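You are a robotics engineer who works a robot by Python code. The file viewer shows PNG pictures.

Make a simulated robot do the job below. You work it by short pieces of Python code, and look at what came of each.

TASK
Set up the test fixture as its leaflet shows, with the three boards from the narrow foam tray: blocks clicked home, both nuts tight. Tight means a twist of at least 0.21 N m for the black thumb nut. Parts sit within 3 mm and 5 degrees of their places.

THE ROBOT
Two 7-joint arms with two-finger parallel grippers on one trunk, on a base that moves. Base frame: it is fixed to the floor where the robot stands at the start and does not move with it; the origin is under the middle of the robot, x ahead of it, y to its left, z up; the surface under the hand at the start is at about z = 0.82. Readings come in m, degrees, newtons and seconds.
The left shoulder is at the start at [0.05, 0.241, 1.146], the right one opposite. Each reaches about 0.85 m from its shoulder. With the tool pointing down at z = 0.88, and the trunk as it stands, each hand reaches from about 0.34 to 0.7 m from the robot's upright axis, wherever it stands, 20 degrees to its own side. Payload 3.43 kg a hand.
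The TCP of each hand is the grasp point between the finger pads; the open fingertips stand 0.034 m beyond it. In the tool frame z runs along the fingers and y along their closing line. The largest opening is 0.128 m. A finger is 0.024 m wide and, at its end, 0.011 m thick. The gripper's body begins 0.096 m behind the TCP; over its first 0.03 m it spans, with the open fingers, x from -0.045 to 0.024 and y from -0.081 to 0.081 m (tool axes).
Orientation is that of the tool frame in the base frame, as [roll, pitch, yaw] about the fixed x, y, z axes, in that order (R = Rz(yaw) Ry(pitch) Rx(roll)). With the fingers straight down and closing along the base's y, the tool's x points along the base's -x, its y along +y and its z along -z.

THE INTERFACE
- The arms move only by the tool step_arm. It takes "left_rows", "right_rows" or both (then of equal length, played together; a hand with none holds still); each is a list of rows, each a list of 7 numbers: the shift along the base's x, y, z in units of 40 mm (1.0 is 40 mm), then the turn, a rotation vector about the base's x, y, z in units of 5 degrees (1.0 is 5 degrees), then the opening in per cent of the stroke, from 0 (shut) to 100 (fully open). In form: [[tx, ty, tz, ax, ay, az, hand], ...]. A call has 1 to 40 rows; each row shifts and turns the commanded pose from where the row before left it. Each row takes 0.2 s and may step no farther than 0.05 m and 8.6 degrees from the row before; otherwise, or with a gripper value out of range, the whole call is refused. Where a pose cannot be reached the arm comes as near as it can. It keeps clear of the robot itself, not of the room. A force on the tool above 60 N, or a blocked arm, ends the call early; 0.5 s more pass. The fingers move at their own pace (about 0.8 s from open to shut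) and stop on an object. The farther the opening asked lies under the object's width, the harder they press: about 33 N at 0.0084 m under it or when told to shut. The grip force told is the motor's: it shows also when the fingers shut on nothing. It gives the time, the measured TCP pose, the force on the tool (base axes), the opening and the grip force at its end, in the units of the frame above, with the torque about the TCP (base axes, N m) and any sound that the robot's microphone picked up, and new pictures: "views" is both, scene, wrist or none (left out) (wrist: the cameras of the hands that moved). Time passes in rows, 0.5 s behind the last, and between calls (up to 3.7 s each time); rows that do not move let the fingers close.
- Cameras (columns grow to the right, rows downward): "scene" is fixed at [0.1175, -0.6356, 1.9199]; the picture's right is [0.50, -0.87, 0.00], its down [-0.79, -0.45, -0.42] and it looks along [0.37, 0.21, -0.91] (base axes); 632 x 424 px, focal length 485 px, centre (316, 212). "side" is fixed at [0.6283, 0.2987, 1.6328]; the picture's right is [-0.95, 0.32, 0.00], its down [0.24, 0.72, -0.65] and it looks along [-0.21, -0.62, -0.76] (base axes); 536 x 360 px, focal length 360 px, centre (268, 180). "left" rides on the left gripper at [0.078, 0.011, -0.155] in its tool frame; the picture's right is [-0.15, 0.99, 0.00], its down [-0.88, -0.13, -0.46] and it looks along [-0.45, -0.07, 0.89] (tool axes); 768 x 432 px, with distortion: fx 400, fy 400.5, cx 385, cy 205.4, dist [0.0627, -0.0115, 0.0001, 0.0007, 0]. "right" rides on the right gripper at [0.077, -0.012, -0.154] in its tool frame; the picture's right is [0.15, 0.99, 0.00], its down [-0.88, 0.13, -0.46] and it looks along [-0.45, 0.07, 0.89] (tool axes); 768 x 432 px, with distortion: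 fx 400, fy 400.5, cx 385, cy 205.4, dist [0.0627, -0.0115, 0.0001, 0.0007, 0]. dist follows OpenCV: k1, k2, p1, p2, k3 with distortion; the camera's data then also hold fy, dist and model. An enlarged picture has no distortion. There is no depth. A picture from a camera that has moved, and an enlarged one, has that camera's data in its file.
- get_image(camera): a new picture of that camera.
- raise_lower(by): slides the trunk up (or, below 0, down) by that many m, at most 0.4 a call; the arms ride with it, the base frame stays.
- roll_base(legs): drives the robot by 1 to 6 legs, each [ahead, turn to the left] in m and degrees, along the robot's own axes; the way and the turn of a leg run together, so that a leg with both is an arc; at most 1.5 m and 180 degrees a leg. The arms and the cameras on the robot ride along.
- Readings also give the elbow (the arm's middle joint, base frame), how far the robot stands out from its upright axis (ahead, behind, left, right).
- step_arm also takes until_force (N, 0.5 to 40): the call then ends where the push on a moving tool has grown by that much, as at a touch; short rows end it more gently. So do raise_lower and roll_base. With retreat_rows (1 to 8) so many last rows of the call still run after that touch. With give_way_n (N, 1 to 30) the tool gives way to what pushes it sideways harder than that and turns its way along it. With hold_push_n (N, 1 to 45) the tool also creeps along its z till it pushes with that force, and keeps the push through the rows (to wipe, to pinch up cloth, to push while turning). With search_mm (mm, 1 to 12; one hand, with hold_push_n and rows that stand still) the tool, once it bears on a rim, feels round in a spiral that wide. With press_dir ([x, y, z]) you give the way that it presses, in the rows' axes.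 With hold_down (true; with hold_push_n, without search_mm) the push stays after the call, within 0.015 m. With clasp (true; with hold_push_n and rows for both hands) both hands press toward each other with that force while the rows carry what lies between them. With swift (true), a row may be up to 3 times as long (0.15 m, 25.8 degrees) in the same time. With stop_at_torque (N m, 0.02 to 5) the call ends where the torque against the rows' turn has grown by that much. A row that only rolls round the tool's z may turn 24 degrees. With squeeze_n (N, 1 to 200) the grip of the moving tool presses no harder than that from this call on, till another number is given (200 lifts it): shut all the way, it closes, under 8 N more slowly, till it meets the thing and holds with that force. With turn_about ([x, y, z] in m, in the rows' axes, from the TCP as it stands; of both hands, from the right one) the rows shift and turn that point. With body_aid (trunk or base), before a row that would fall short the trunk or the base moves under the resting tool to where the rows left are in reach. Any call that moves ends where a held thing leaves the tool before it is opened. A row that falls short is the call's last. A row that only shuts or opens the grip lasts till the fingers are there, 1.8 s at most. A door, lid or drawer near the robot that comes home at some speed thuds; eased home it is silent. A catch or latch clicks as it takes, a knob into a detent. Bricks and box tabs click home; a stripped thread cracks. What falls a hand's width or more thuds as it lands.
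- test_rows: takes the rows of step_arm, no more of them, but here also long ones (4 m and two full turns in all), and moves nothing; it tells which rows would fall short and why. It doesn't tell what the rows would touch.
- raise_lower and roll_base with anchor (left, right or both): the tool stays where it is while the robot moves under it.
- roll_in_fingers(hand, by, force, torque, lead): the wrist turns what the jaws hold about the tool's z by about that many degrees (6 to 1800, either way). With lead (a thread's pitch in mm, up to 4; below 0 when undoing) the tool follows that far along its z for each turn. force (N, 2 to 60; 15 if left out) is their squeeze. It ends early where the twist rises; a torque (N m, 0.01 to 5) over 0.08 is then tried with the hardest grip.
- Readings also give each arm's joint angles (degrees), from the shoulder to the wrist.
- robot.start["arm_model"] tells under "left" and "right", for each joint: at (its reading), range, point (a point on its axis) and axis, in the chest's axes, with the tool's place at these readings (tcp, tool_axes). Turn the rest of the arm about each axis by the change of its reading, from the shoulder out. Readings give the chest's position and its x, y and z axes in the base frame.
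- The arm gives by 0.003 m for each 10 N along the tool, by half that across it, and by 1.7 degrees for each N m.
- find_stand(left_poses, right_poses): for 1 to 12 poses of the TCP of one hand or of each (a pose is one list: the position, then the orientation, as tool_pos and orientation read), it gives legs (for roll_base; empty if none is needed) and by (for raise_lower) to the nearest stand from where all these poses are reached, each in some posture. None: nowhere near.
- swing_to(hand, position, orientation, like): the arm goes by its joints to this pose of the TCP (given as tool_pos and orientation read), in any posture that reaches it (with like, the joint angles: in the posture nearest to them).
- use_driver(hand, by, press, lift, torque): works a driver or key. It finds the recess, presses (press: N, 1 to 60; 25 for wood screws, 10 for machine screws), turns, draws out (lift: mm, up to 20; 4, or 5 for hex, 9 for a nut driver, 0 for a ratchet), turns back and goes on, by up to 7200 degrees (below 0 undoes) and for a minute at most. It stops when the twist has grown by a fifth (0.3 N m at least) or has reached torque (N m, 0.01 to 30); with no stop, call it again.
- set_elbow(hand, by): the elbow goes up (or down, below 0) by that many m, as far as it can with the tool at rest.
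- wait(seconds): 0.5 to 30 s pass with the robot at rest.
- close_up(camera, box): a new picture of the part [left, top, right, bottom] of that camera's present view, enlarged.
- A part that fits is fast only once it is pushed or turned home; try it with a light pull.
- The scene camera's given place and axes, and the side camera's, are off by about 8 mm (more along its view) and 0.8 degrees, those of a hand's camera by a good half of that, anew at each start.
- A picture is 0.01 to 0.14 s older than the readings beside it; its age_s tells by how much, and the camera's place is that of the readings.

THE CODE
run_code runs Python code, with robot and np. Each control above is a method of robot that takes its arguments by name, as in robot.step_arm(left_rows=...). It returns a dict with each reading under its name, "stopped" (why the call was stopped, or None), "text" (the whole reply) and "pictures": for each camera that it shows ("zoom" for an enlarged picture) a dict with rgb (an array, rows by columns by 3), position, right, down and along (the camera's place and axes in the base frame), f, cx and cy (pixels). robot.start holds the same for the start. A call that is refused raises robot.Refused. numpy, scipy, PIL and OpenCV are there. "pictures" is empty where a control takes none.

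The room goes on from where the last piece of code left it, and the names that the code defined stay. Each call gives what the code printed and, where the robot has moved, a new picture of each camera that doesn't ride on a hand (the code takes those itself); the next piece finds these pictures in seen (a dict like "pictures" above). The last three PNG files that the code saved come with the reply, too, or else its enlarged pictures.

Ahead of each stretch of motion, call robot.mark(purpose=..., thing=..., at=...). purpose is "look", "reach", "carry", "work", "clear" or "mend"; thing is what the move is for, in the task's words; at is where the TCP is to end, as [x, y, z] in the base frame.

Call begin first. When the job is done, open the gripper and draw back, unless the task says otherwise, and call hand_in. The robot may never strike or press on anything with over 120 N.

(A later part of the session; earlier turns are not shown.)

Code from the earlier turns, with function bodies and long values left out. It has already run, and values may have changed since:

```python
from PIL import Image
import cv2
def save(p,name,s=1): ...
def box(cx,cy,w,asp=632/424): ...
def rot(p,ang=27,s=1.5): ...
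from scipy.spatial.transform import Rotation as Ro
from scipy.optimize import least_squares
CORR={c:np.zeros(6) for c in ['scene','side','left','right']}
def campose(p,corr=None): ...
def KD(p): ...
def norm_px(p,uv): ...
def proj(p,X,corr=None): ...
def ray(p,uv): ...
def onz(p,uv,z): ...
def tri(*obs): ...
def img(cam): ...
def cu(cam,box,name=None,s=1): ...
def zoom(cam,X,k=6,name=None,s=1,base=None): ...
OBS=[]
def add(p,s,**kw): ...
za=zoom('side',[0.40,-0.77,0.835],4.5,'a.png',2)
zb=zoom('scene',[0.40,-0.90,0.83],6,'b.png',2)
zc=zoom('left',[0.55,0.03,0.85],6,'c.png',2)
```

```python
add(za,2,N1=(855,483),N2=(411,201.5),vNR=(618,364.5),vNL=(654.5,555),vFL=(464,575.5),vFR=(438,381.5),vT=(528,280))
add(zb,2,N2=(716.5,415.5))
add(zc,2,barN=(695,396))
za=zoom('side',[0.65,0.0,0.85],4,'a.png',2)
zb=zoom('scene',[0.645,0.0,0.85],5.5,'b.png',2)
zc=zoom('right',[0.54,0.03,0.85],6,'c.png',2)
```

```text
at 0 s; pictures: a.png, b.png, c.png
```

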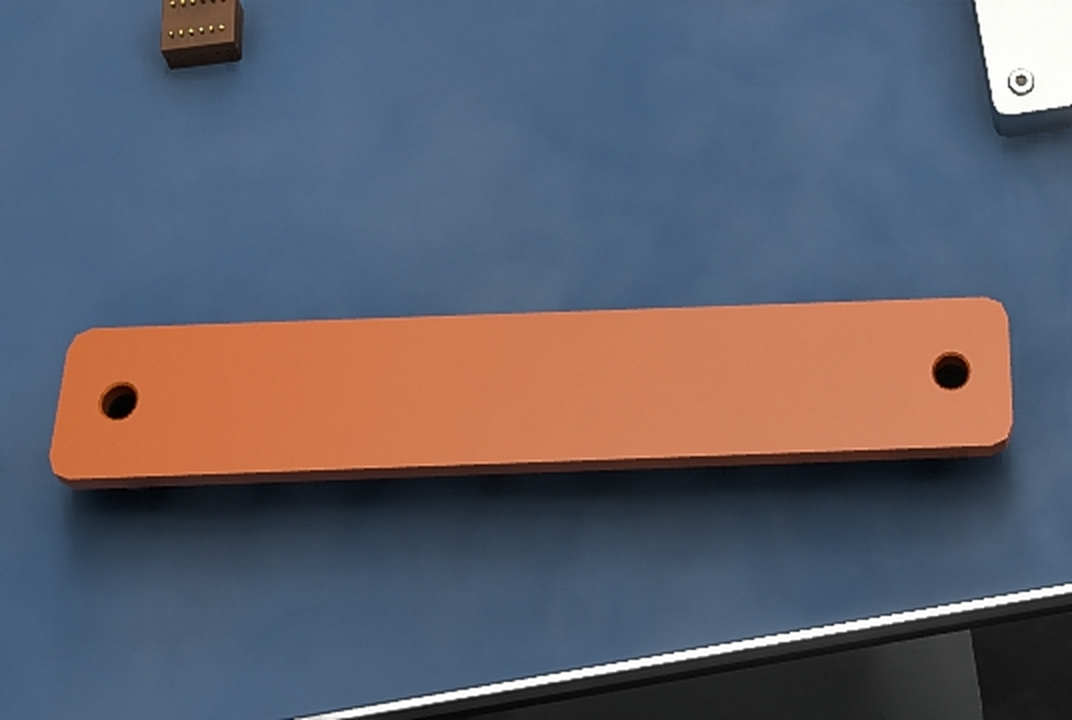

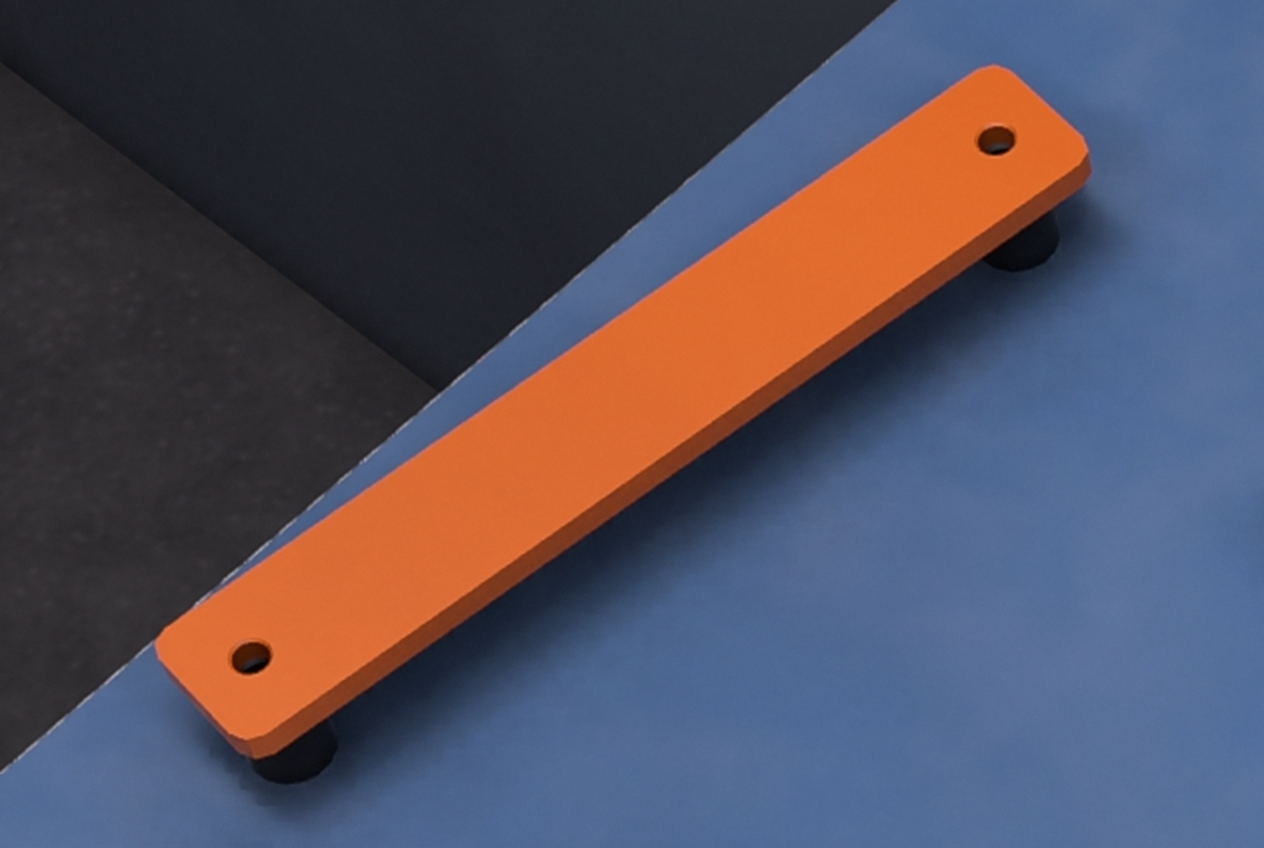

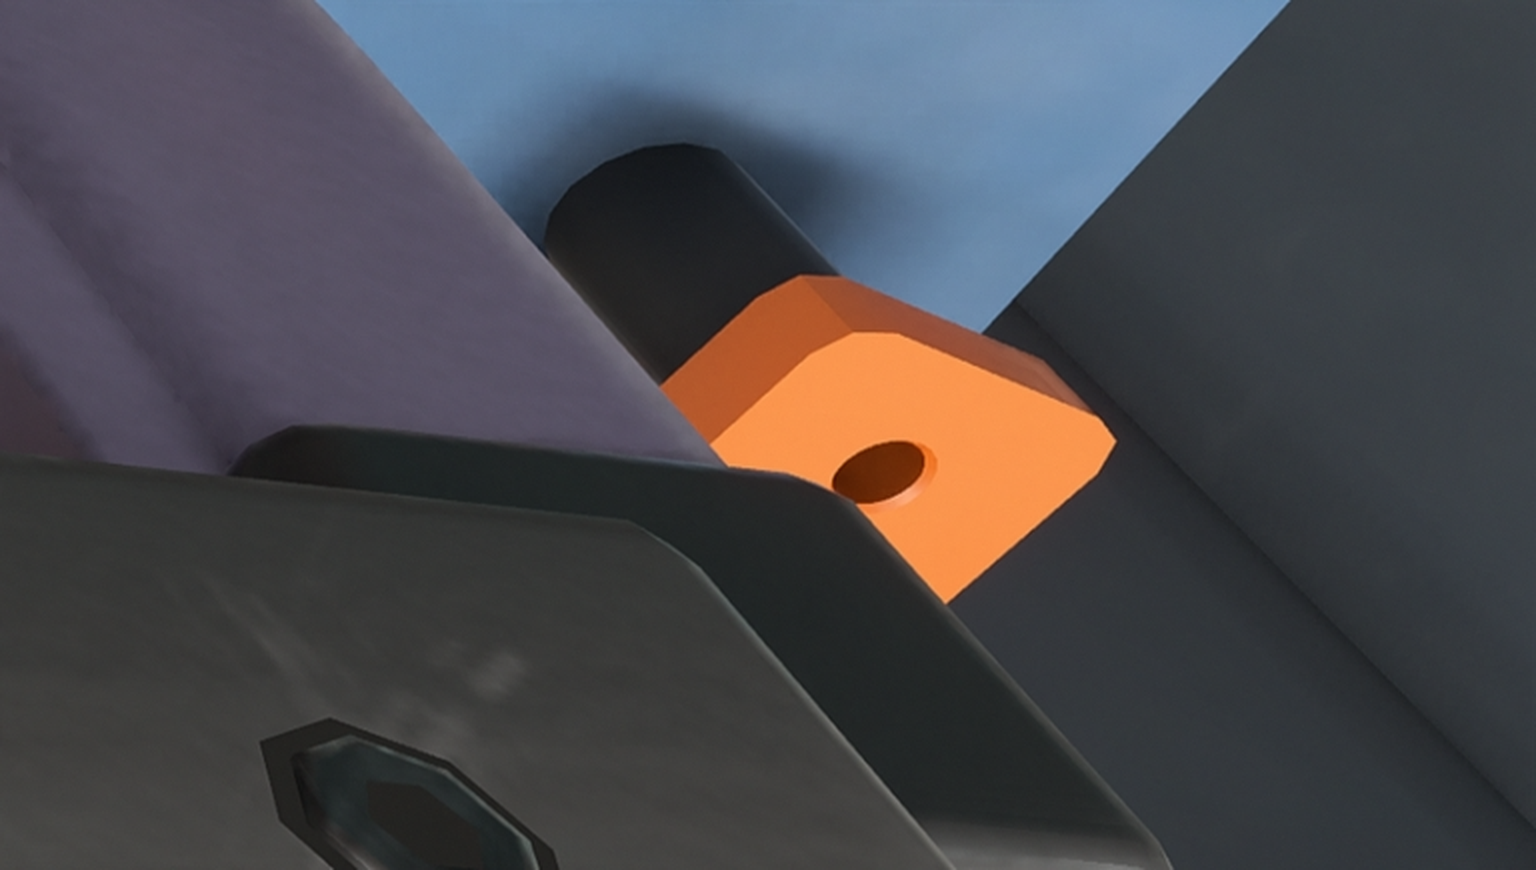

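```python
add(za,2,barN=(951,370.5),barF=(118.5,400.5))
add(zb,2,barN=(251,656.5),barF=(996,139))
add(zc,2,barN=(884,476))
PTS={}
STOPC={}
def skey(p): return (p['cam'],)+tuple(np.round(p['position'],4))+tuple(np.round(p['right'],4))
def campose(p,corr=None):
    R=np.array([p['right'],p['down'],p['along']],float).T
    u,s,vt=np.linalg.svd(R); R=u@vt
    c=CORR[p['cam']]+STOPC.get(skey(p),0) if corr is None else corr
    return np.array(p['position'],float)+R@c[:3], R@Ro.from_rotvec(c[3:6]).as_matrix()
LEVEL=[['sNL','sFL','sNR','sFR'],['H1','H2','H3'],['SL','SR'],['P1a','P1b','P2a','P2b','P3a','P3b'],['G1a','G1b','G2a','G2b','G3a','G3b'],['C1','C2','C3'],['T1','T2','T3'],['rs1','rs2'],['vNR','vNL','vFL','vFR'],['N1','N2'],['barN','barF'],
 ['B1L','B1R','B1H','B2L','B2R','B2H','B2T','B3L','B3R','B3H','B3T']]
EXTRA=[]
def BA(verbose=True,sp=0.0002,sr=0.04):
    cams=list(CORR); names=sorted({k for _,k,_ in OBS})
    stops=sorted({skey(p) for p,_,_ in OBS if p['cam'] in('left','right')})
    for n in names:
        if n not in PTS:
            ob=[(p,uv) for p,k,uv in OBS if k==n]
            PTS[n]=tri(*ob)[0] if len({skey(p) for p,_ in ob})>1 else onz(*ob[0],0.84)
    ci=np.array([cams.index(p['cam']) for p,_,_ in OBS]); ni=np.array([names.index(k) for _,k,_ in OBS])
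    si=np.array([stops.index(skey(p)) if skey(p) in stops else -1 for p,_,_ in OBS])
    nom=[campose(p,np.zeros(6)) for p,_,_ in OBS]; O=np.array([a for a,b in nom]); RR=np.array([b for a,b in nom])
    N=np.array([norm_px(p,uv)[0] for p,_,uv in OBS]); F=np.array([p['f'] for p,_,_ in OBS])
    sig={'scene':[.006,.006,.01]+[np.radians(.6)]*3,'side':[.006,.006,.01]+[np.radians(.6)]*3,'left':[.003,.003,.004]+[np.radians(.35)]*3,'right':[.003,.003,.004]+[np.radians(.35)]*3}
    SG=np.array([sig[c] for c in cams]); ns=len(stops)
    def un(x): return x[:24].reshape(4,6),x[24:24+6*ns].reshape(ns,6),x[24+6*ns:].reshape(-1,3)
    def rep(x):
        C,S,P=un(x); c=C[ci]+np.vstack([S,np.zeros(6)])[si]
        Xc=np.einsum('nji,nj->ni',RR,P[ni]-O)-c[:,:3]
        Xc=Ro.from_rotvec(c[:,3:]).inv().apply(Xc)
        return (Xc[:,:2]/Xc[:,2:]-N)*F[:,None]
    def res(x):
        C,S,P=un(x); D=dict(zip(names,P))
        tcp=np.array([0,0,0.173])
        St=S[:,:3]+np.cross(S[:,3:],tcp)
        r=[rep(x).ravel()/0.5,(C/SG).ravel(),(St/sp).ravel(),(S[:,3:]/np.radians(sr)).ravel()]
        for g in LEVEL:
            z=np.array([D[k][2] for k in g if k in D])
            if len(z)>1: r.append((z-z.mean())/0.0001)
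        for f in EXTRA: r.append(np.ravel(f(D,dict(zip(cams,C)))))
        r.append((P[:,2]-0.84)/0.3)
        return np.concatenate(r)
    x0=np.concatenate([np.array([CORR[c] for c in cams]).ravel(),np.array([STOPC.get(s,np.zeros(6)) for s in stops]).ravel(),np.array([PTS[n] for n in names]).ravel()])
    s=least_squares(res,x0,x_scale=1e-3,loss='soft_l1',f_scale=2.0,max_nfev=60)
    C,S,P=un(s.x)
    for c,v in zip(cams,C): CORR[c]=v.copy()
    for k,v in zip(stops,S): STOPC[k]=v.copy()
    for n,v in zip(names,P): PTS[n]=v.copy()
    e=rep(s.x); sd=np.sqrt(np.diag(np.linalg.pinv(s.jac.T@s.jac,rcond=1e-15))); Cs,Ss,Ps=un(sd)
    global PSD; PSD=dict(zip(names,Ps))
    if verbose:
        print('rms px',np.sqrt((e**2).mean()).round(3))
        for c,sd_ in zip(cams,Cs): print(c,(CORR[c][:3]*1e3).round(2),np.degrees(CORR[c][3:]).round(3),'sd',(sd_[:3]*1e3).round(2),np.degrees(sd_[3:]).round(3))
        for (p,k,uv),ee in zip(OBS,e):
            if np.linalg.norm(ee)>1.5: print(' big',p['cam'],k,ee.round(1))
BA()
for k in sorted(PTS): print(k,PTS[k],(PSD[k]*1e3).round(1))
```

```text
rms px 0.196
scene [ 4.44  6.33 28.69] [ 0.528 -0.066 -0.672] sd [3.35 2.73 6.06] [0.094 0.13  0.178]
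side [-4.77  1.12  2.24] [ 0.162  0.149 -0.122] sd [3.36 2.97 5.56] [0.057 0.152 0.162]
left [ 2.15  0.49 -1.1 ] [-0.301  0.152 -0.089] sd [2.61 2.11 2.84] [0.102 0.121 0.175]
right [-0.26 -0.7  -3.99] [-0.11  -0.039  0.1  ] sd [2.48 2.2  2.84] [0.094 0.106 0.175]
B1H [ 0.3975 -0.4208  0.8324] [2.6 2.6 4. ]
B1L [ 0.4179 -0.4573  0.8324] [2.7 2.8 4. ]
B1R [ 0.4298 -0.4291  0.8324] [2.7 2.7 4. ]
B2H [ 0.4145 -0.5121  0.8324] [2.7 3.  4. ]
B2L [ 0.3892 -0.4789  0.8324] [2.6 2.9 4. ]
B2R [ 0.3814 -0.5085  0.8324] [2.6 3.  4. ]
B2T [ 0.4229 -0.5035  0.8324] [2.8 3.  4. ]
B3H [ 0.3993 -0.5624  0.8324] [2.8 3.3 4. ]
B3L [ 0.368  -0.5348  0.8324] [2.7 3.1 4. ]
B3R [ 0.3662 -0.5653  0.8324] [2.7 3.3 4. ]
B3T [ 0.4059 -0.5522  0.8324] [2.8 3.2 4. ]
C1 [ 0.556  -0.1905  0.8489] [3.1 2.3 3.9]
C2 [ 0.5502 -0.2255  0.8489] [3.1 2.3 3.9]
C3 [ 0.5444 -0.2606  0.8488] [3.1 2.3 3.9]
G1a [ 0.4378 -0.1069  0.841 ] [2.6 2.3 3.9]
G1b [ 0.4363 -0.1166  0.841 ] [2.6 2.3 3.9]
G2a [ 0.4278 -0.1673  0.841 ] [2.6 2.2 3.9]
G2b [ 0.4263 -0.1769  0.841 ] [2.6 2.2 3.9]
G3a [ 0.4178 -0.2277  0.841 ] [2.5 2.2 3.9]
G3b [ 0.4163 -0.2373  0.841 ] [2.5 2.2 3.9]
H1 [ 0.4547 -0.1281  0.8353] [2.7 2.3 4. ]
H2 [ 0.4448 -0.1886  0.8353] [2.6 2.2 4. ]
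H3 [ 0.4348 -0.2491  0.8353] [2.6 2.2 4. ]
N1 [ 0.3032 -0.6585  0.8341] [2.8 3.8 4. ]
N2 [ 0.422  -0.9011  0.8341] [3.5 5.5 4. ]
P1a [ 0.4199 -0.0999  0.8568] [2.5 2.3 3.8]
P1b [ 0.4161 -0.1232  0.8568] [2.5 2.3 3.8]
P2a [ 0.41   -0.1601  0.8568] [2.5 2.2 3.8]
P2b [ 0.406  -0.1833  0.8568] [2.5 2.2 3.8]
P3a [ 0.4    -0.2207  0.8568] [2.5 2.1 3.8]
P3b [ 0.3961 -0.2441  0.8568] [2.5 2.2 3.8]
SL [ 0.4513 -0.0671  0.8974] [2.7 2.4 3.6]
SR [ 0.4152 -0.2851  0.8974] [2.5 2.2 3.6]
T1 [ 0.556  -0.1905  0.8569] [3.1 2.3 3.9]
T2 [ 0.5503 -0.2256  0.8569] [3.1 2.3 3.9]
T3 [ 0.5446 -0.2606  0.8569] [3.1 2.3 3.9]
barF [ 0.7552 -0.0378  0.857 ] [4.3 3.  3.9]
barN [0.5431 0.0257 0.857 ] [3.1 2.9 3.9]
flt [ 0.6102 -0.2861  0.8641] [3.4 2.5 3.8]
rs1 [ 0.5531 -0.2079  0.8354] [3.1 2.3 4. ]
rs2 [ 0.5473 -0.243   0.8354] [3.1 2.3 4. ]
sFL [ 0.4944 -0.0552  0.8371] [2.9 2.5 4. ]
sFR [ 0.4521 -0.3103  0.8371] [2.7 2.3 4. ]
sNL [ 0.4145 -0.042   0.8371] [2.6 2.5 4. ]
sNR [ 0.3723 -0.2971  0.8371] [2.4 2.2 4. ]
vFL [ 0.4607 -0.659   0.8291] [3.1 3.9 4. ]
vFR [ 0.4406 -0.7802  0.8291] [3.3 4.7 4. ]
vNL [ 0.3883 -0.6471  0.8291] [2.9 3.8 4. ]
vNR [ 0.3683 -0.7681  0.8291] [3.1 4.6 4. ]
vT [ 0.4143 -0.7133  0.9161] [3.1 4.2 3.6]
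at 0 s; pictures: none, as the robot has not moved
```

```python
def pose(r,h):
    return np.array(r[h+'_tool_pos'],float),Ro.from_euler('xyz',r[h+'_orientation'],degrees=True).as_matrix()
ST=robot.start
def T2B(h,v,r=None):
    t,R=pose(r or ST,h); return t+np.array(v,float)@R.T
def draw(p,pts,s=2,col=(0,255,0),r=4,lines=None,im=None):
    if im is None: im=np.array(Image.fromarray(p['rgb']).resize((int(p['rgb'].shape[1]*s),int(p['rgb'].shape[0]*s)),Image.LANCZOS))
    for X in pts:
        u,v=proj(p,np.array(X))*s-0.5
        if abs(u)<1e4 and abs(v)<1e4: cv2.circle(im,(int(u*16),int(v*16)),r*16,col,1,cv2.LINE_AA,4)
    for L in (lines or []):
        uv=proj(p,np.array(L))*s-0.5
        cv2.polylines(im,[(uv*16).astype(np.int32)],False,col,1,cv2.LINE_AA,4)
    return im
def gam(im,g=0.6): return (255*(np.asarray(im)/255.)**g).astype(np.uint8)
def tips(h,r=None,hw=0.012):
    w=(r or ST)[h+'_width']; return [T2B(h,[sx*hw,sy*w/2,0.034],r) for sy in(-1,1) for sx in (-1,1)]
za=zoom('side',T2B('left',[0,0.064,0.02]),6); zb=zoom('side',T2B('left',[0,-0.064,0.02]),6)
save(gam(np.hstack([draw(za,tips('left'))[:,200:900],draw(zb,tips('left'))[:,200:900]])),'a.png')
zc=zoom('side',T2B('right',[0,0.0,0.02]),6); save(gam(draw(zc,tips('right'))),'b.png')
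zd=zoom('scene',T2B('left',[0,0.0,0.02]),6); save(gam(draw(zd,tips('left'))),'c.png')
```

```text
at 0 s; pictures: a.png, b.png, c.png
```

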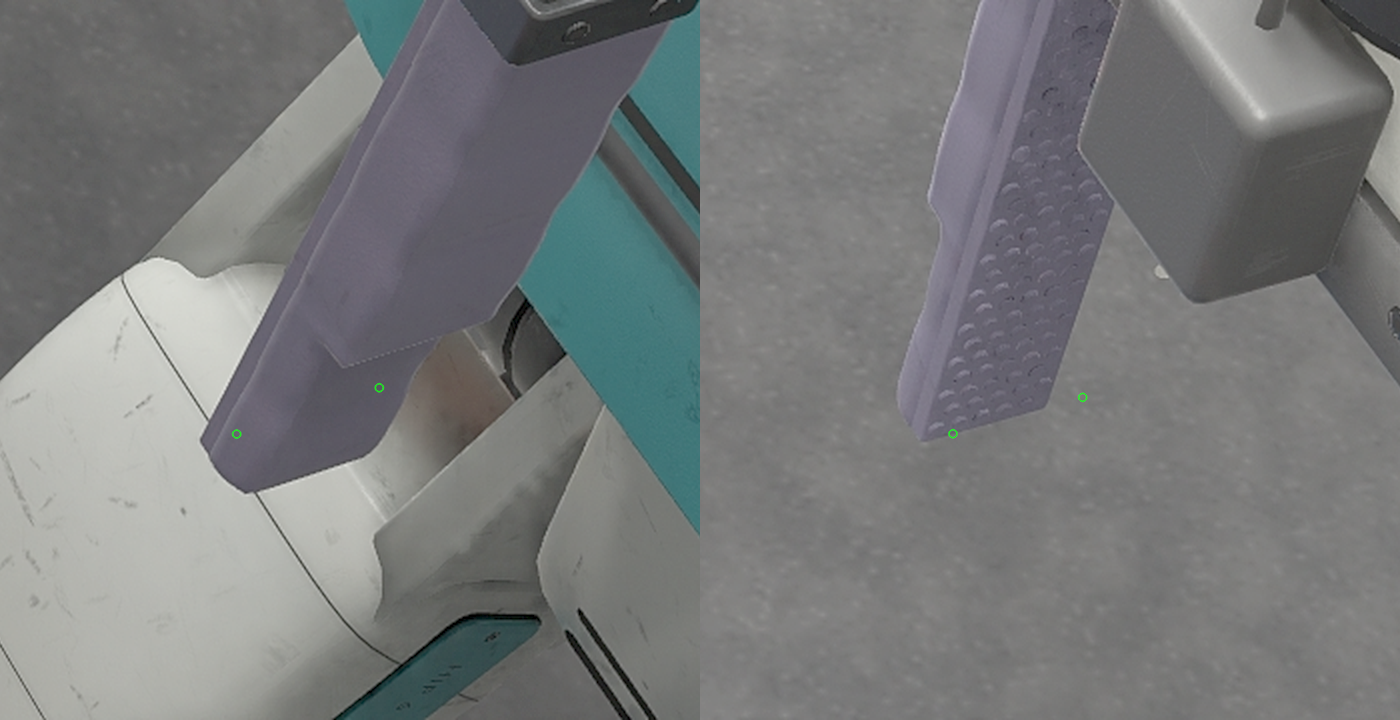

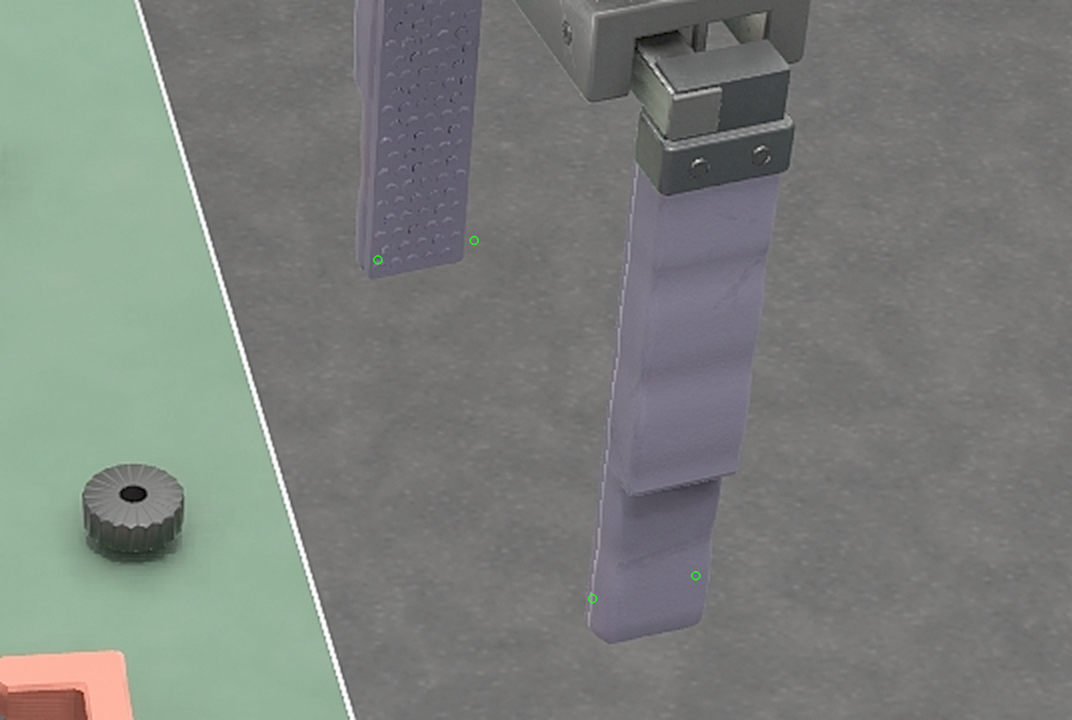

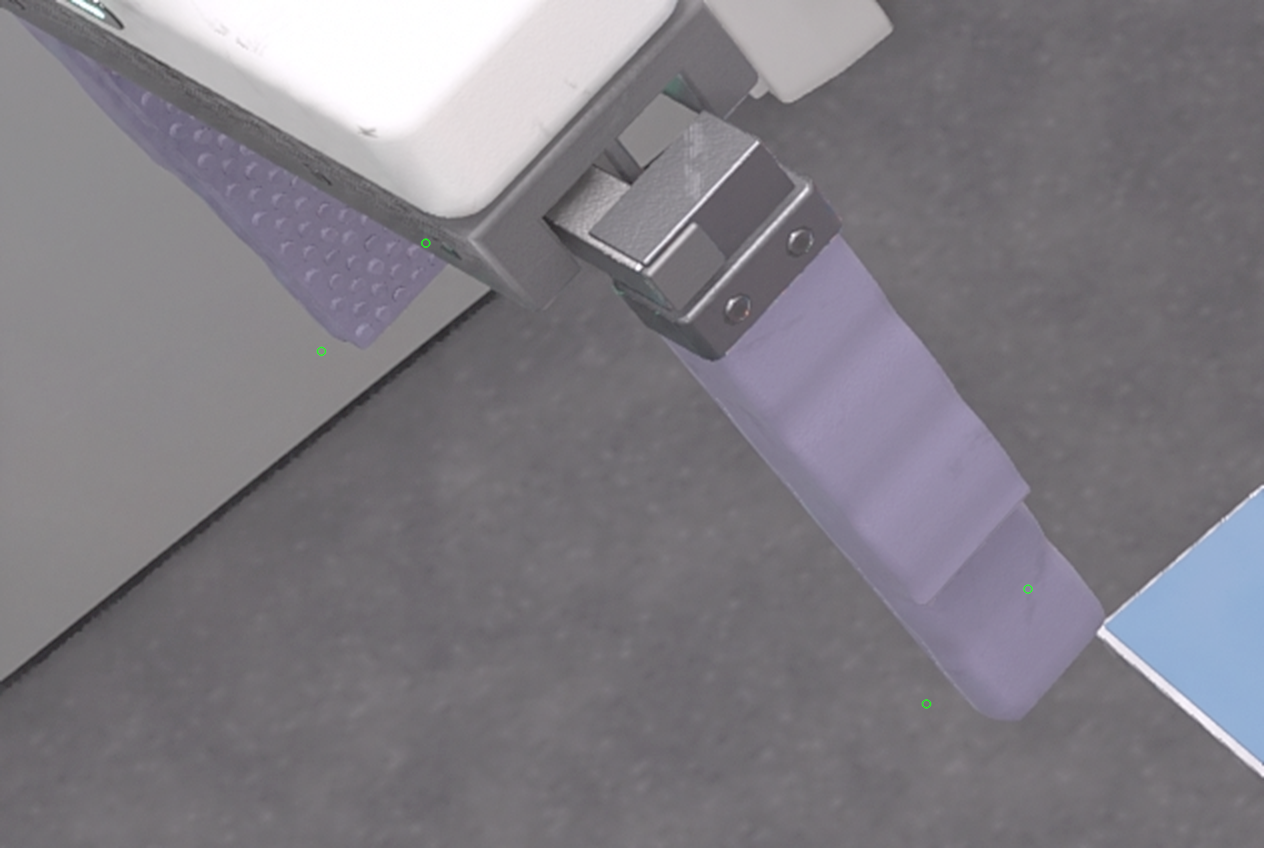

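```python
zs={}
for h in('left','right'):
    ims=[]
    for sy in(-1,1):
        z=zoom(h,T2B(h,[0,sy*0.064,0.034]),5); zs[h,sy]=z; ims.append(gam(draw(z,tips(h)),0.7)[:,400:1136])
    save(np.hstack(ims),'a.png' if h=='left' else 'b.png')
ze=zoom('scene',T2B('right',[0,-0.064,0.02]),6); save(gam(draw(ze,tips('right'))),'c.png')
```

```text
at 0 s; pictures: a.png, b.png, c.png
```

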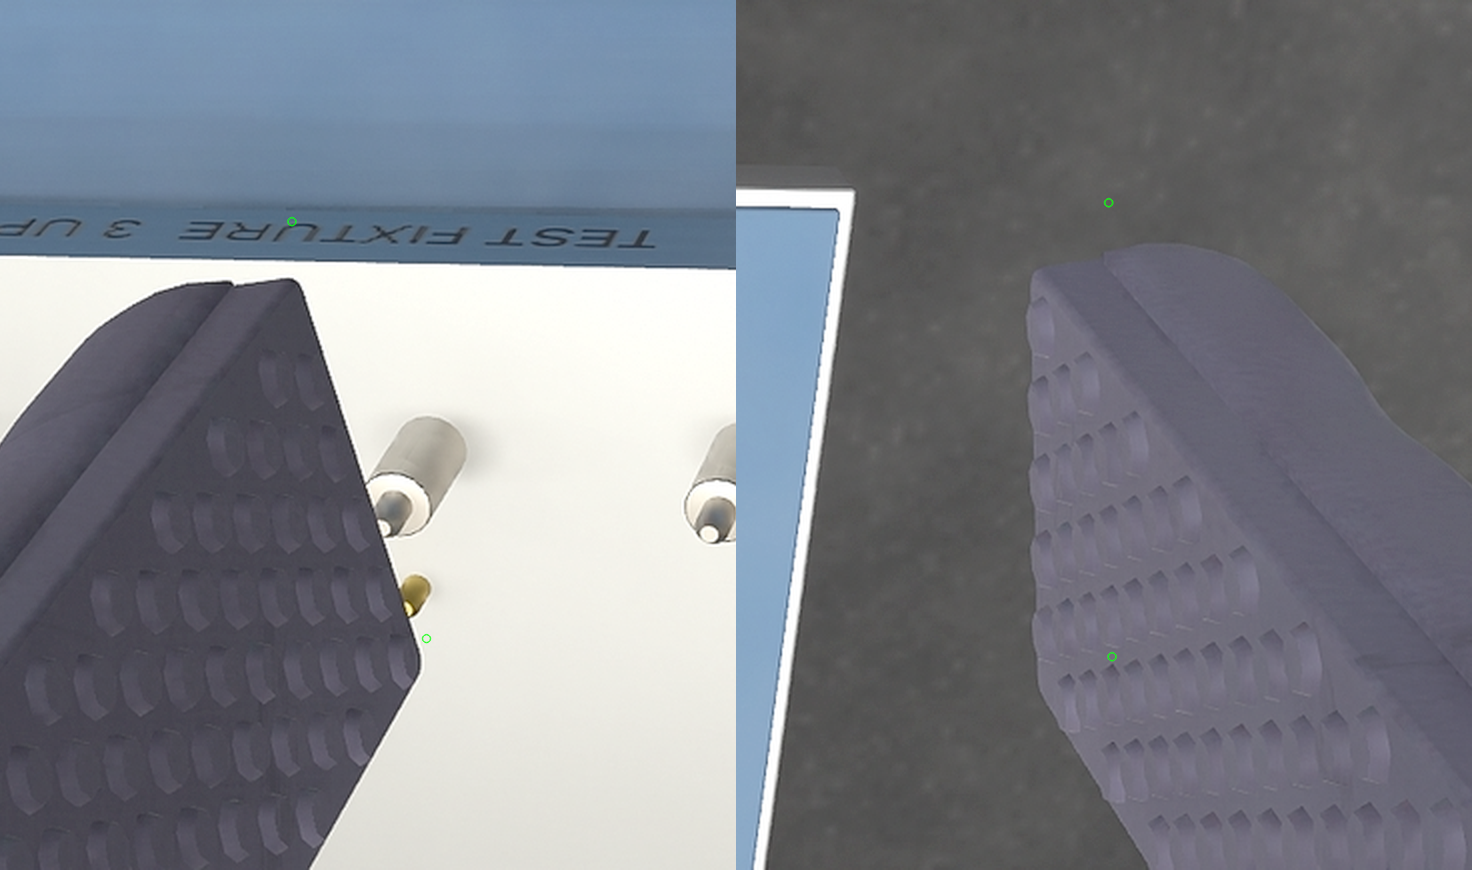

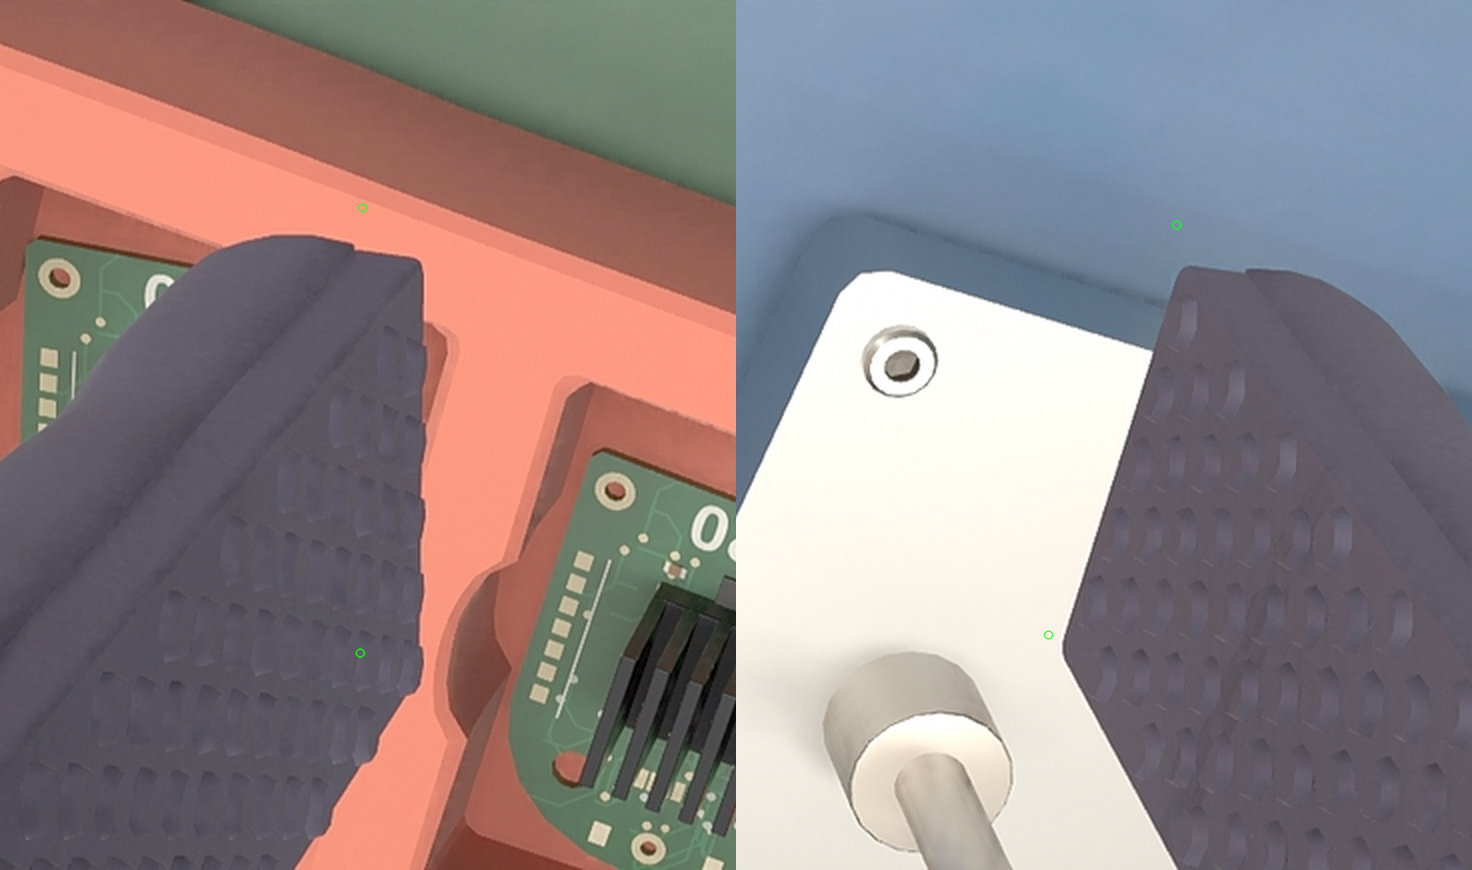

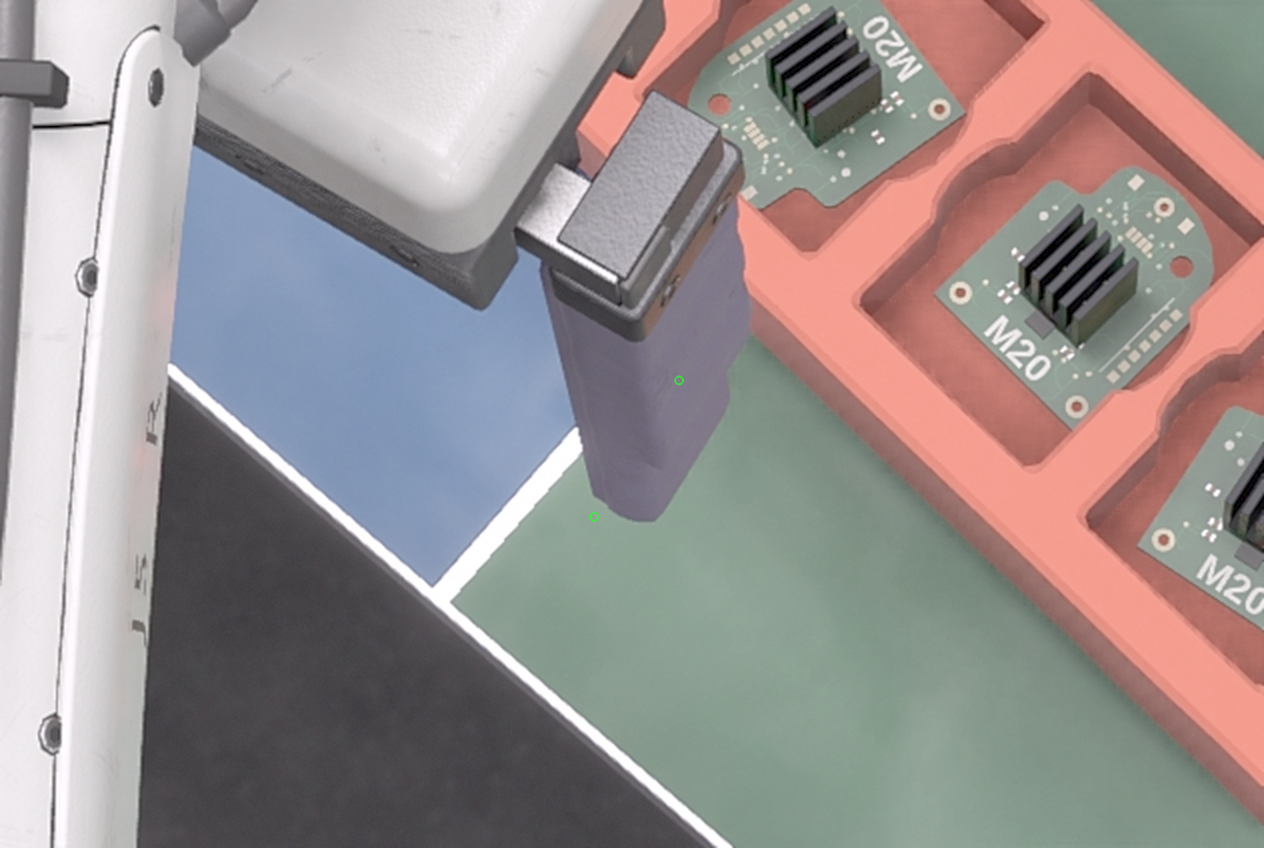

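```python
TOBS=[]
def addt(p,h,sx,sy,uv,s=2,r=None):
    r=r or ST; t,R=pose(r,h); TOBS.append((p,t,R,r[h+'_width'],sx,sy,norm_px(p,np.array(uv,float)/s)[0],campose(p,np.zeros(6))))
addt(zs['left',-1],'left',1,-1,(698,279));addt(zs['left',-1],'left',-1,-1,(823,668))
addt(zs['left',1],'left',1,1,(1031-336,270));addt(zs['left',1],'left',-1,1,(1039-336,690))
addt(zs['right',-1],'right',1,-1,(823,259));addt(zs['right',-1],'right',-1,-1,(818,682))
addt(zs['right',1],'right',1,1,(1181-336,265));addt(zs['right',1],'right',-1,1,(1061-336,650))
addt(zb,'left',1,-1,(547,408));addt(zb,'left',-1,-1,(421,441));addt(za,'left',-1,1,(400,441))
addt(zc,'right',-1,-1,(371,279));addt(zc,'right',1,-1,(464,261));addt(zc,'right',-1,1,(587,620))
addt(zd,'left',1,1,(364,349));addt(ze,'right',1,-1,(593,495))
PTS['FING']=np.array([0.0115,0,0.84])
def toolres(D,C,sig=0.0004):
    hw,dy,dz=D['FING']-[0,0,0.84]; out=[]
    for p,t,R,w,sx,sy,n,(o,Rc) in TOBS:
        X=t+R@np.array([sx*hw,sy*(w/2+dy),0.034+dz]); c=C[p['cam']]
        Xc=Rc.T@(X-o)-c[:3]; Xc=cv2.Rodrigues(-c[3:])[0]@Xc
        out+=list((Xc[:2]-n*Xc[2])/sig)
    return np.array(out+[(hw-0.012)/0.001,dy/0.002,dz/0.001])
EXTRA[:]=[toolres]
import inspect
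def BA(verbose=True,sp=0.0002,sr=0.04):
    cams=list(CORR); names=sorted({k for _,k,_ in OBS}|{'FING'})
    stops=sorted({skey(p) for p,_,_ in OBS if p['cam'] in('left','right')})
    for n in names:
        if n not in PTS:
            ob=[(p,uv) for p,k,uv in OBS if k==n]
            PTS[n]=tri(*ob)[0] if len({skey(p) for p,_ in ob})>1 else onz(*ob[0],0.84)
    ci=np.array([cams.index(p['cam']) for p,_,_ in OBS]); ni=np.array([names.index(k) for _,k,_ in OBS])
    si=np.array([stops.index(skey(p)) if skey(p) in stops else -1 for p,_,_ in OBS])
    nom=[campose(p,np.zeros(6)) for p,_,_ in OBS]; O=np.array([a for a,b in nom]); RR=np.array([b for a,b in nom])
    N=np.array([norm_px(p,uv)[0] for p,_,uv in OBS]); F=np.array([p['f'] for p,_,_ in OBS])
    sig={'scene':[.006,.006,.012]+[np.radians(.6)]*3,'side':[.006,.006,.012]+[np.radians(.6)]*3,'left':[.003,.003,.005]+[np.radians(.35)]*3,'right':[.003,.003,.005]+[np.radians(.35)]*3}
    SG=np.array([sig[c] for c in cams]); ns=len(stops)
    def un(x): return x[:24].reshape(4,6),x[24:24+6*ns].reshape(ns,6),x[24+6*ns:].reshape(-1,3)
    def rep(x):
        C,S,P=un(x); c=C[ci]+np.vstack([S,np.zeros(6)])[si]
        Xc=np.einsum('nji,nj->ni',RR,P[ni]-O)-c[:,:3]
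        Xc=Ro.from_rotvec(-c[:,3:]).apply(Xc)
        return (Xc[:,:2]/Xc[:,2:]-N)*F[:,None]
    def res(x):
        C,S,P=un(x); D=dict(zip(names,P))
        St=S[:,:3]+np.cross(S[:,3:],np.array([0,0,0.173]))
        r=[rep(x).ravel()/0.5,(C/SG).ravel(),(St/sp).ravel(),(S[:,3:]/np.radians(sr)).ravel()]
        for g in LEVEL:
            z=np.array([D[k][2] for k in g if k in D])
            if len(z)>1: r.append((z-z.mean())/0.0001)
        for f in EXTRA: r.append(np.ravel(f(D,dict(zip(cams,C)))))
        r.append((P[:,2]-0.84)/0.3)
        return np.concatenate(r)
    x0=np.concatenate([np.array([CORR[c] for c in cams]).ravel(),np.array([STOPC.get(s,np.zeros(6)) for s in stops]).ravel(),np.array([PTS[n] for n in names]).ravel()])
    s=least_squares(res,x0,x_scale=1e-3,loss='soft_l1',f_scale=2.0,max_nfev=40)
    C,S,P=un(s.x)
    for c,v in zip(cams,C): CORR[c]=v.copy()
    for k,v in zip(stops,S): STOPC[k]=v.copy()
    for n,v in zip(names,P): PTS[n]=v.copy()
    e=rep(s.x); sd=np.sqrt(np.diag(np.linalg.pinv(s.jac.T@s.jac,rcond=1e-15))); Cs,Ss,Ps=un(sd)
    global PSD; PSD=dict(zip(names,Ps))
    if verbose:
        print('rms px',np.sqrt((e**2).mean()).round(3),'nfev',s.nfev)
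        for c,sd_ in zip(cams,Cs): print(c,(CORR[c][:3]*1e3).round(2),np.degrees(CORR[c][3:]).round(3),'sd',(sd_[:3]*1e3).round(2),np.degrees(sd_[3:]).round(3))
        for k,v in zip(stops,S): print(' stop',k[0],np.array(k[1:4]),((v[:3]+np.cross(v[3:],[0,0,.173]))*1e3).round(2),np.degrees(v[3:]).round(2))
        for (p,k,uv),ee in zip(OBS,e):
            if np.linalg.norm(ee)>1.5: print(' big',p['cam'],k,ee.round(1))
        print('FING',PTS['FING']-[0,0,.84])
BA()
print((toolres(PTS,CORR)[:-3]*0.4).reshape(-1,2).round(2))
for k in ['H1','H2','H3','SL','SR','G1a','G1b','sNL','sFL','sNR','C1','C2','N1','N2','barN','barF']: print(k,PTS[k],(PSD[k]*1e3).round(1))
```

```text
rms px 0.196 nfev 16
scene [ 7.45  7.4  14.31] [ 0.563 -0.16  -0.794] sd [1.54 1.46 1.35] [0.079 0.087 0.036]
side [-2.29 -0.86 -9.68] [ 0.152  0.088 -0.254] sd [1.14 1.01 1.15] [0.048 0.073 0.065]
left [ 3.75 -1.25 -9.06] [-0.272  0.253 -0.195] sd [0.37 0.61 1.  ] [0.091 0.073 0.052]
right [ -2.32  -2.09 -10.63] [-0.109  0.04  -0.007] sd [0.31 0.59 0.94] [0.087 0.06  0.051]
 stop left [0.227  0.01   1.2706] [0.01 0.02 0.05] [-0.01  0.   -0.01]
 stop right [ 0.215  -0.4274  1.2244] [-0.03 -0.03 -0.02] [-0.    0.   -0.01]
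FING [0.0117 0.0008 0.0002]
[[-0.22 -0.24]
 [-0.24 -0.29]
 [ 0.28  0.17]
 [ 0.18  0.24]
 [ 0.11 -0.07]
 [ 0.03 -0.4 ]
 [ 0.03  0.29]
 [-0.08  0.24]
 [ 0.14 -0.06]
 [ 0.43  0.19]
 [-0.15 -0.1 ]
 [ 0.1   0.07]
 [-0.01 -0.05]
 [-0.63  0.01]
 [ 0.06  0.11]
 [ 0.1   0.01]]
H1 [ 0.4529 -0.1265  0.836 ] [0.4 0.3 1. ]
H2 [ 0.4429 -0.1878  0.836 ] [0.4 0.3 1.1]
H3 [ 0.433 -0.249  0.836] [0.4 0.3 1. ]
SL [ 0.4493 -0.0648  0.8989] [0.3 0.2 1. ]
SR [ 0.4132 -0.2856  0.8989] [0.3 0.2 1. ]
G1a [ 0.4357 -0.1051  0.8418] [0.4 0.3 1. ]
G1b [ 0.4341 -0.115   0.8418] [0.4 0.3 1. ]
sNL [ 0.4119 -0.0395  0.8379] [0.4 0.3 1. ]
sFL [ 0.4928 -0.0527  0.8379] [0.4 0.3 1. ]
sNR [ 0.3698 -0.2977  0.8379] [0.3 0.2 1. ]
C1 [ 0.5555 -0.1894  0.8498] [0.4 0.3 1.1]
C2 [ 0.5497 -0.2248  0.8497] [0.4 0.3 1.1]
N1 [ 0.3009 -0.6635  0.8348] [0.4 0.6 1.2]
N2 [ 0.4216 -0.9085  0.8347] [0.5 0.9 1.2]
barN [0.5419 0.0294 0.858 ] [0.5 0.4 1.1]
barF [ 0.7567 -0.0344  0.858 ] [0.7 0.5 1.1]
at 0 s; pictures: none, as the robot has not moved
```

```python
def plate():
    global PC,PU,PV,PYAW
    L=np.mean([PTS[k] for k in('sNL','sFL','SL')],0);R=np.mean([PTS[k] for k in('sNR','sFR','SR')],0)
    PC=(L+R)/2; PC[2]=PTS['H1'][2]; PU=L-R;PU[2]=0;PU/=np.linalg.norm(PU);PV=np.array([PU[1],-PU[0],0]);PYAW=np.degrees(np.arctan2(PV[1],PV[0]))
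def toP(X): d=np.array(X)-PC; return np.array([d@PV,d@PU,d[2]])
def frP(v): return PC+v[0]*PV+v[1]*PU+np.array([0,0,v[2]])
plate(); print(PC,PYAW)
for k in sorted(PTS):
    if k[0] in 'GHPSs': print(k,(toP(PTS[k])*1e3).round(2))
BL={'A':[0.722,-0.153,0.83],'B':[0.703,-0.301,0.83],'C':[0.513,-0.627,0.83]}
ZB={}
for k,X in BL.items():
    a=zoom('scene',X,6); b=zoom('side',X,6); ZB[k]=(a,b)
def crop(p,c,hw,s,g=0.7,im=None):
    x0=int(c[0]-hw);y0=int(c[1]-hw)
    if im is None: im=draw(p,[],s)
    return gam(np.array(Image.fromarray(im).crop((x0*s,y0*s,(x0+2*hw)*s,(y0+2*hw)*s))),g)
for k,n in zip('ABC','abc'):
    a,b=ZB[k]; save(np.hstack([crop(a,(316,212),50,7),crop(b,(268,180),50,7)]),n+'.png')
```

```text
[ 0.4313 -0.1752  0.836 ] -9.274641813798645
G1a [-6.91 69.88  5.78]
G1b [-6.89 59.9   5.78]
G2a [-6.92  7.97  5.78]
G2b [-6.86 -1.95  5.78]
G3a [ -6.96 -54.     5.78]
G3b [ -6.88 -63.88   5.77]
H1 [13.45 51.51  0.  ]
H2 [ 13.51 -10.56  -0.01]
H3 [ 13.57 -72.56  -0.01]
P1a [-25.96  73.9   21.79]
P1b [-25.94  49.95  21.78]
P2a [-25.92  12.12  21.74]
P2b [-26.05 -11.7   21.77]
P3a [-25.9  -50.    21.77]
P3b [-25.85 -74.    21.77]
SL [ -0.03 111.82  62.85]
SR [  -0.05 -111.82   62.88]
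sFL [ 40.98 130.84   1.84]
sFR [  40.94 -130.83    1.86]
sNL [-40.94 130.81   1.87]
sNR [ -40.89 -130.82    1.87]
at 0 s; pictures: a.png, b.png, c.png
```

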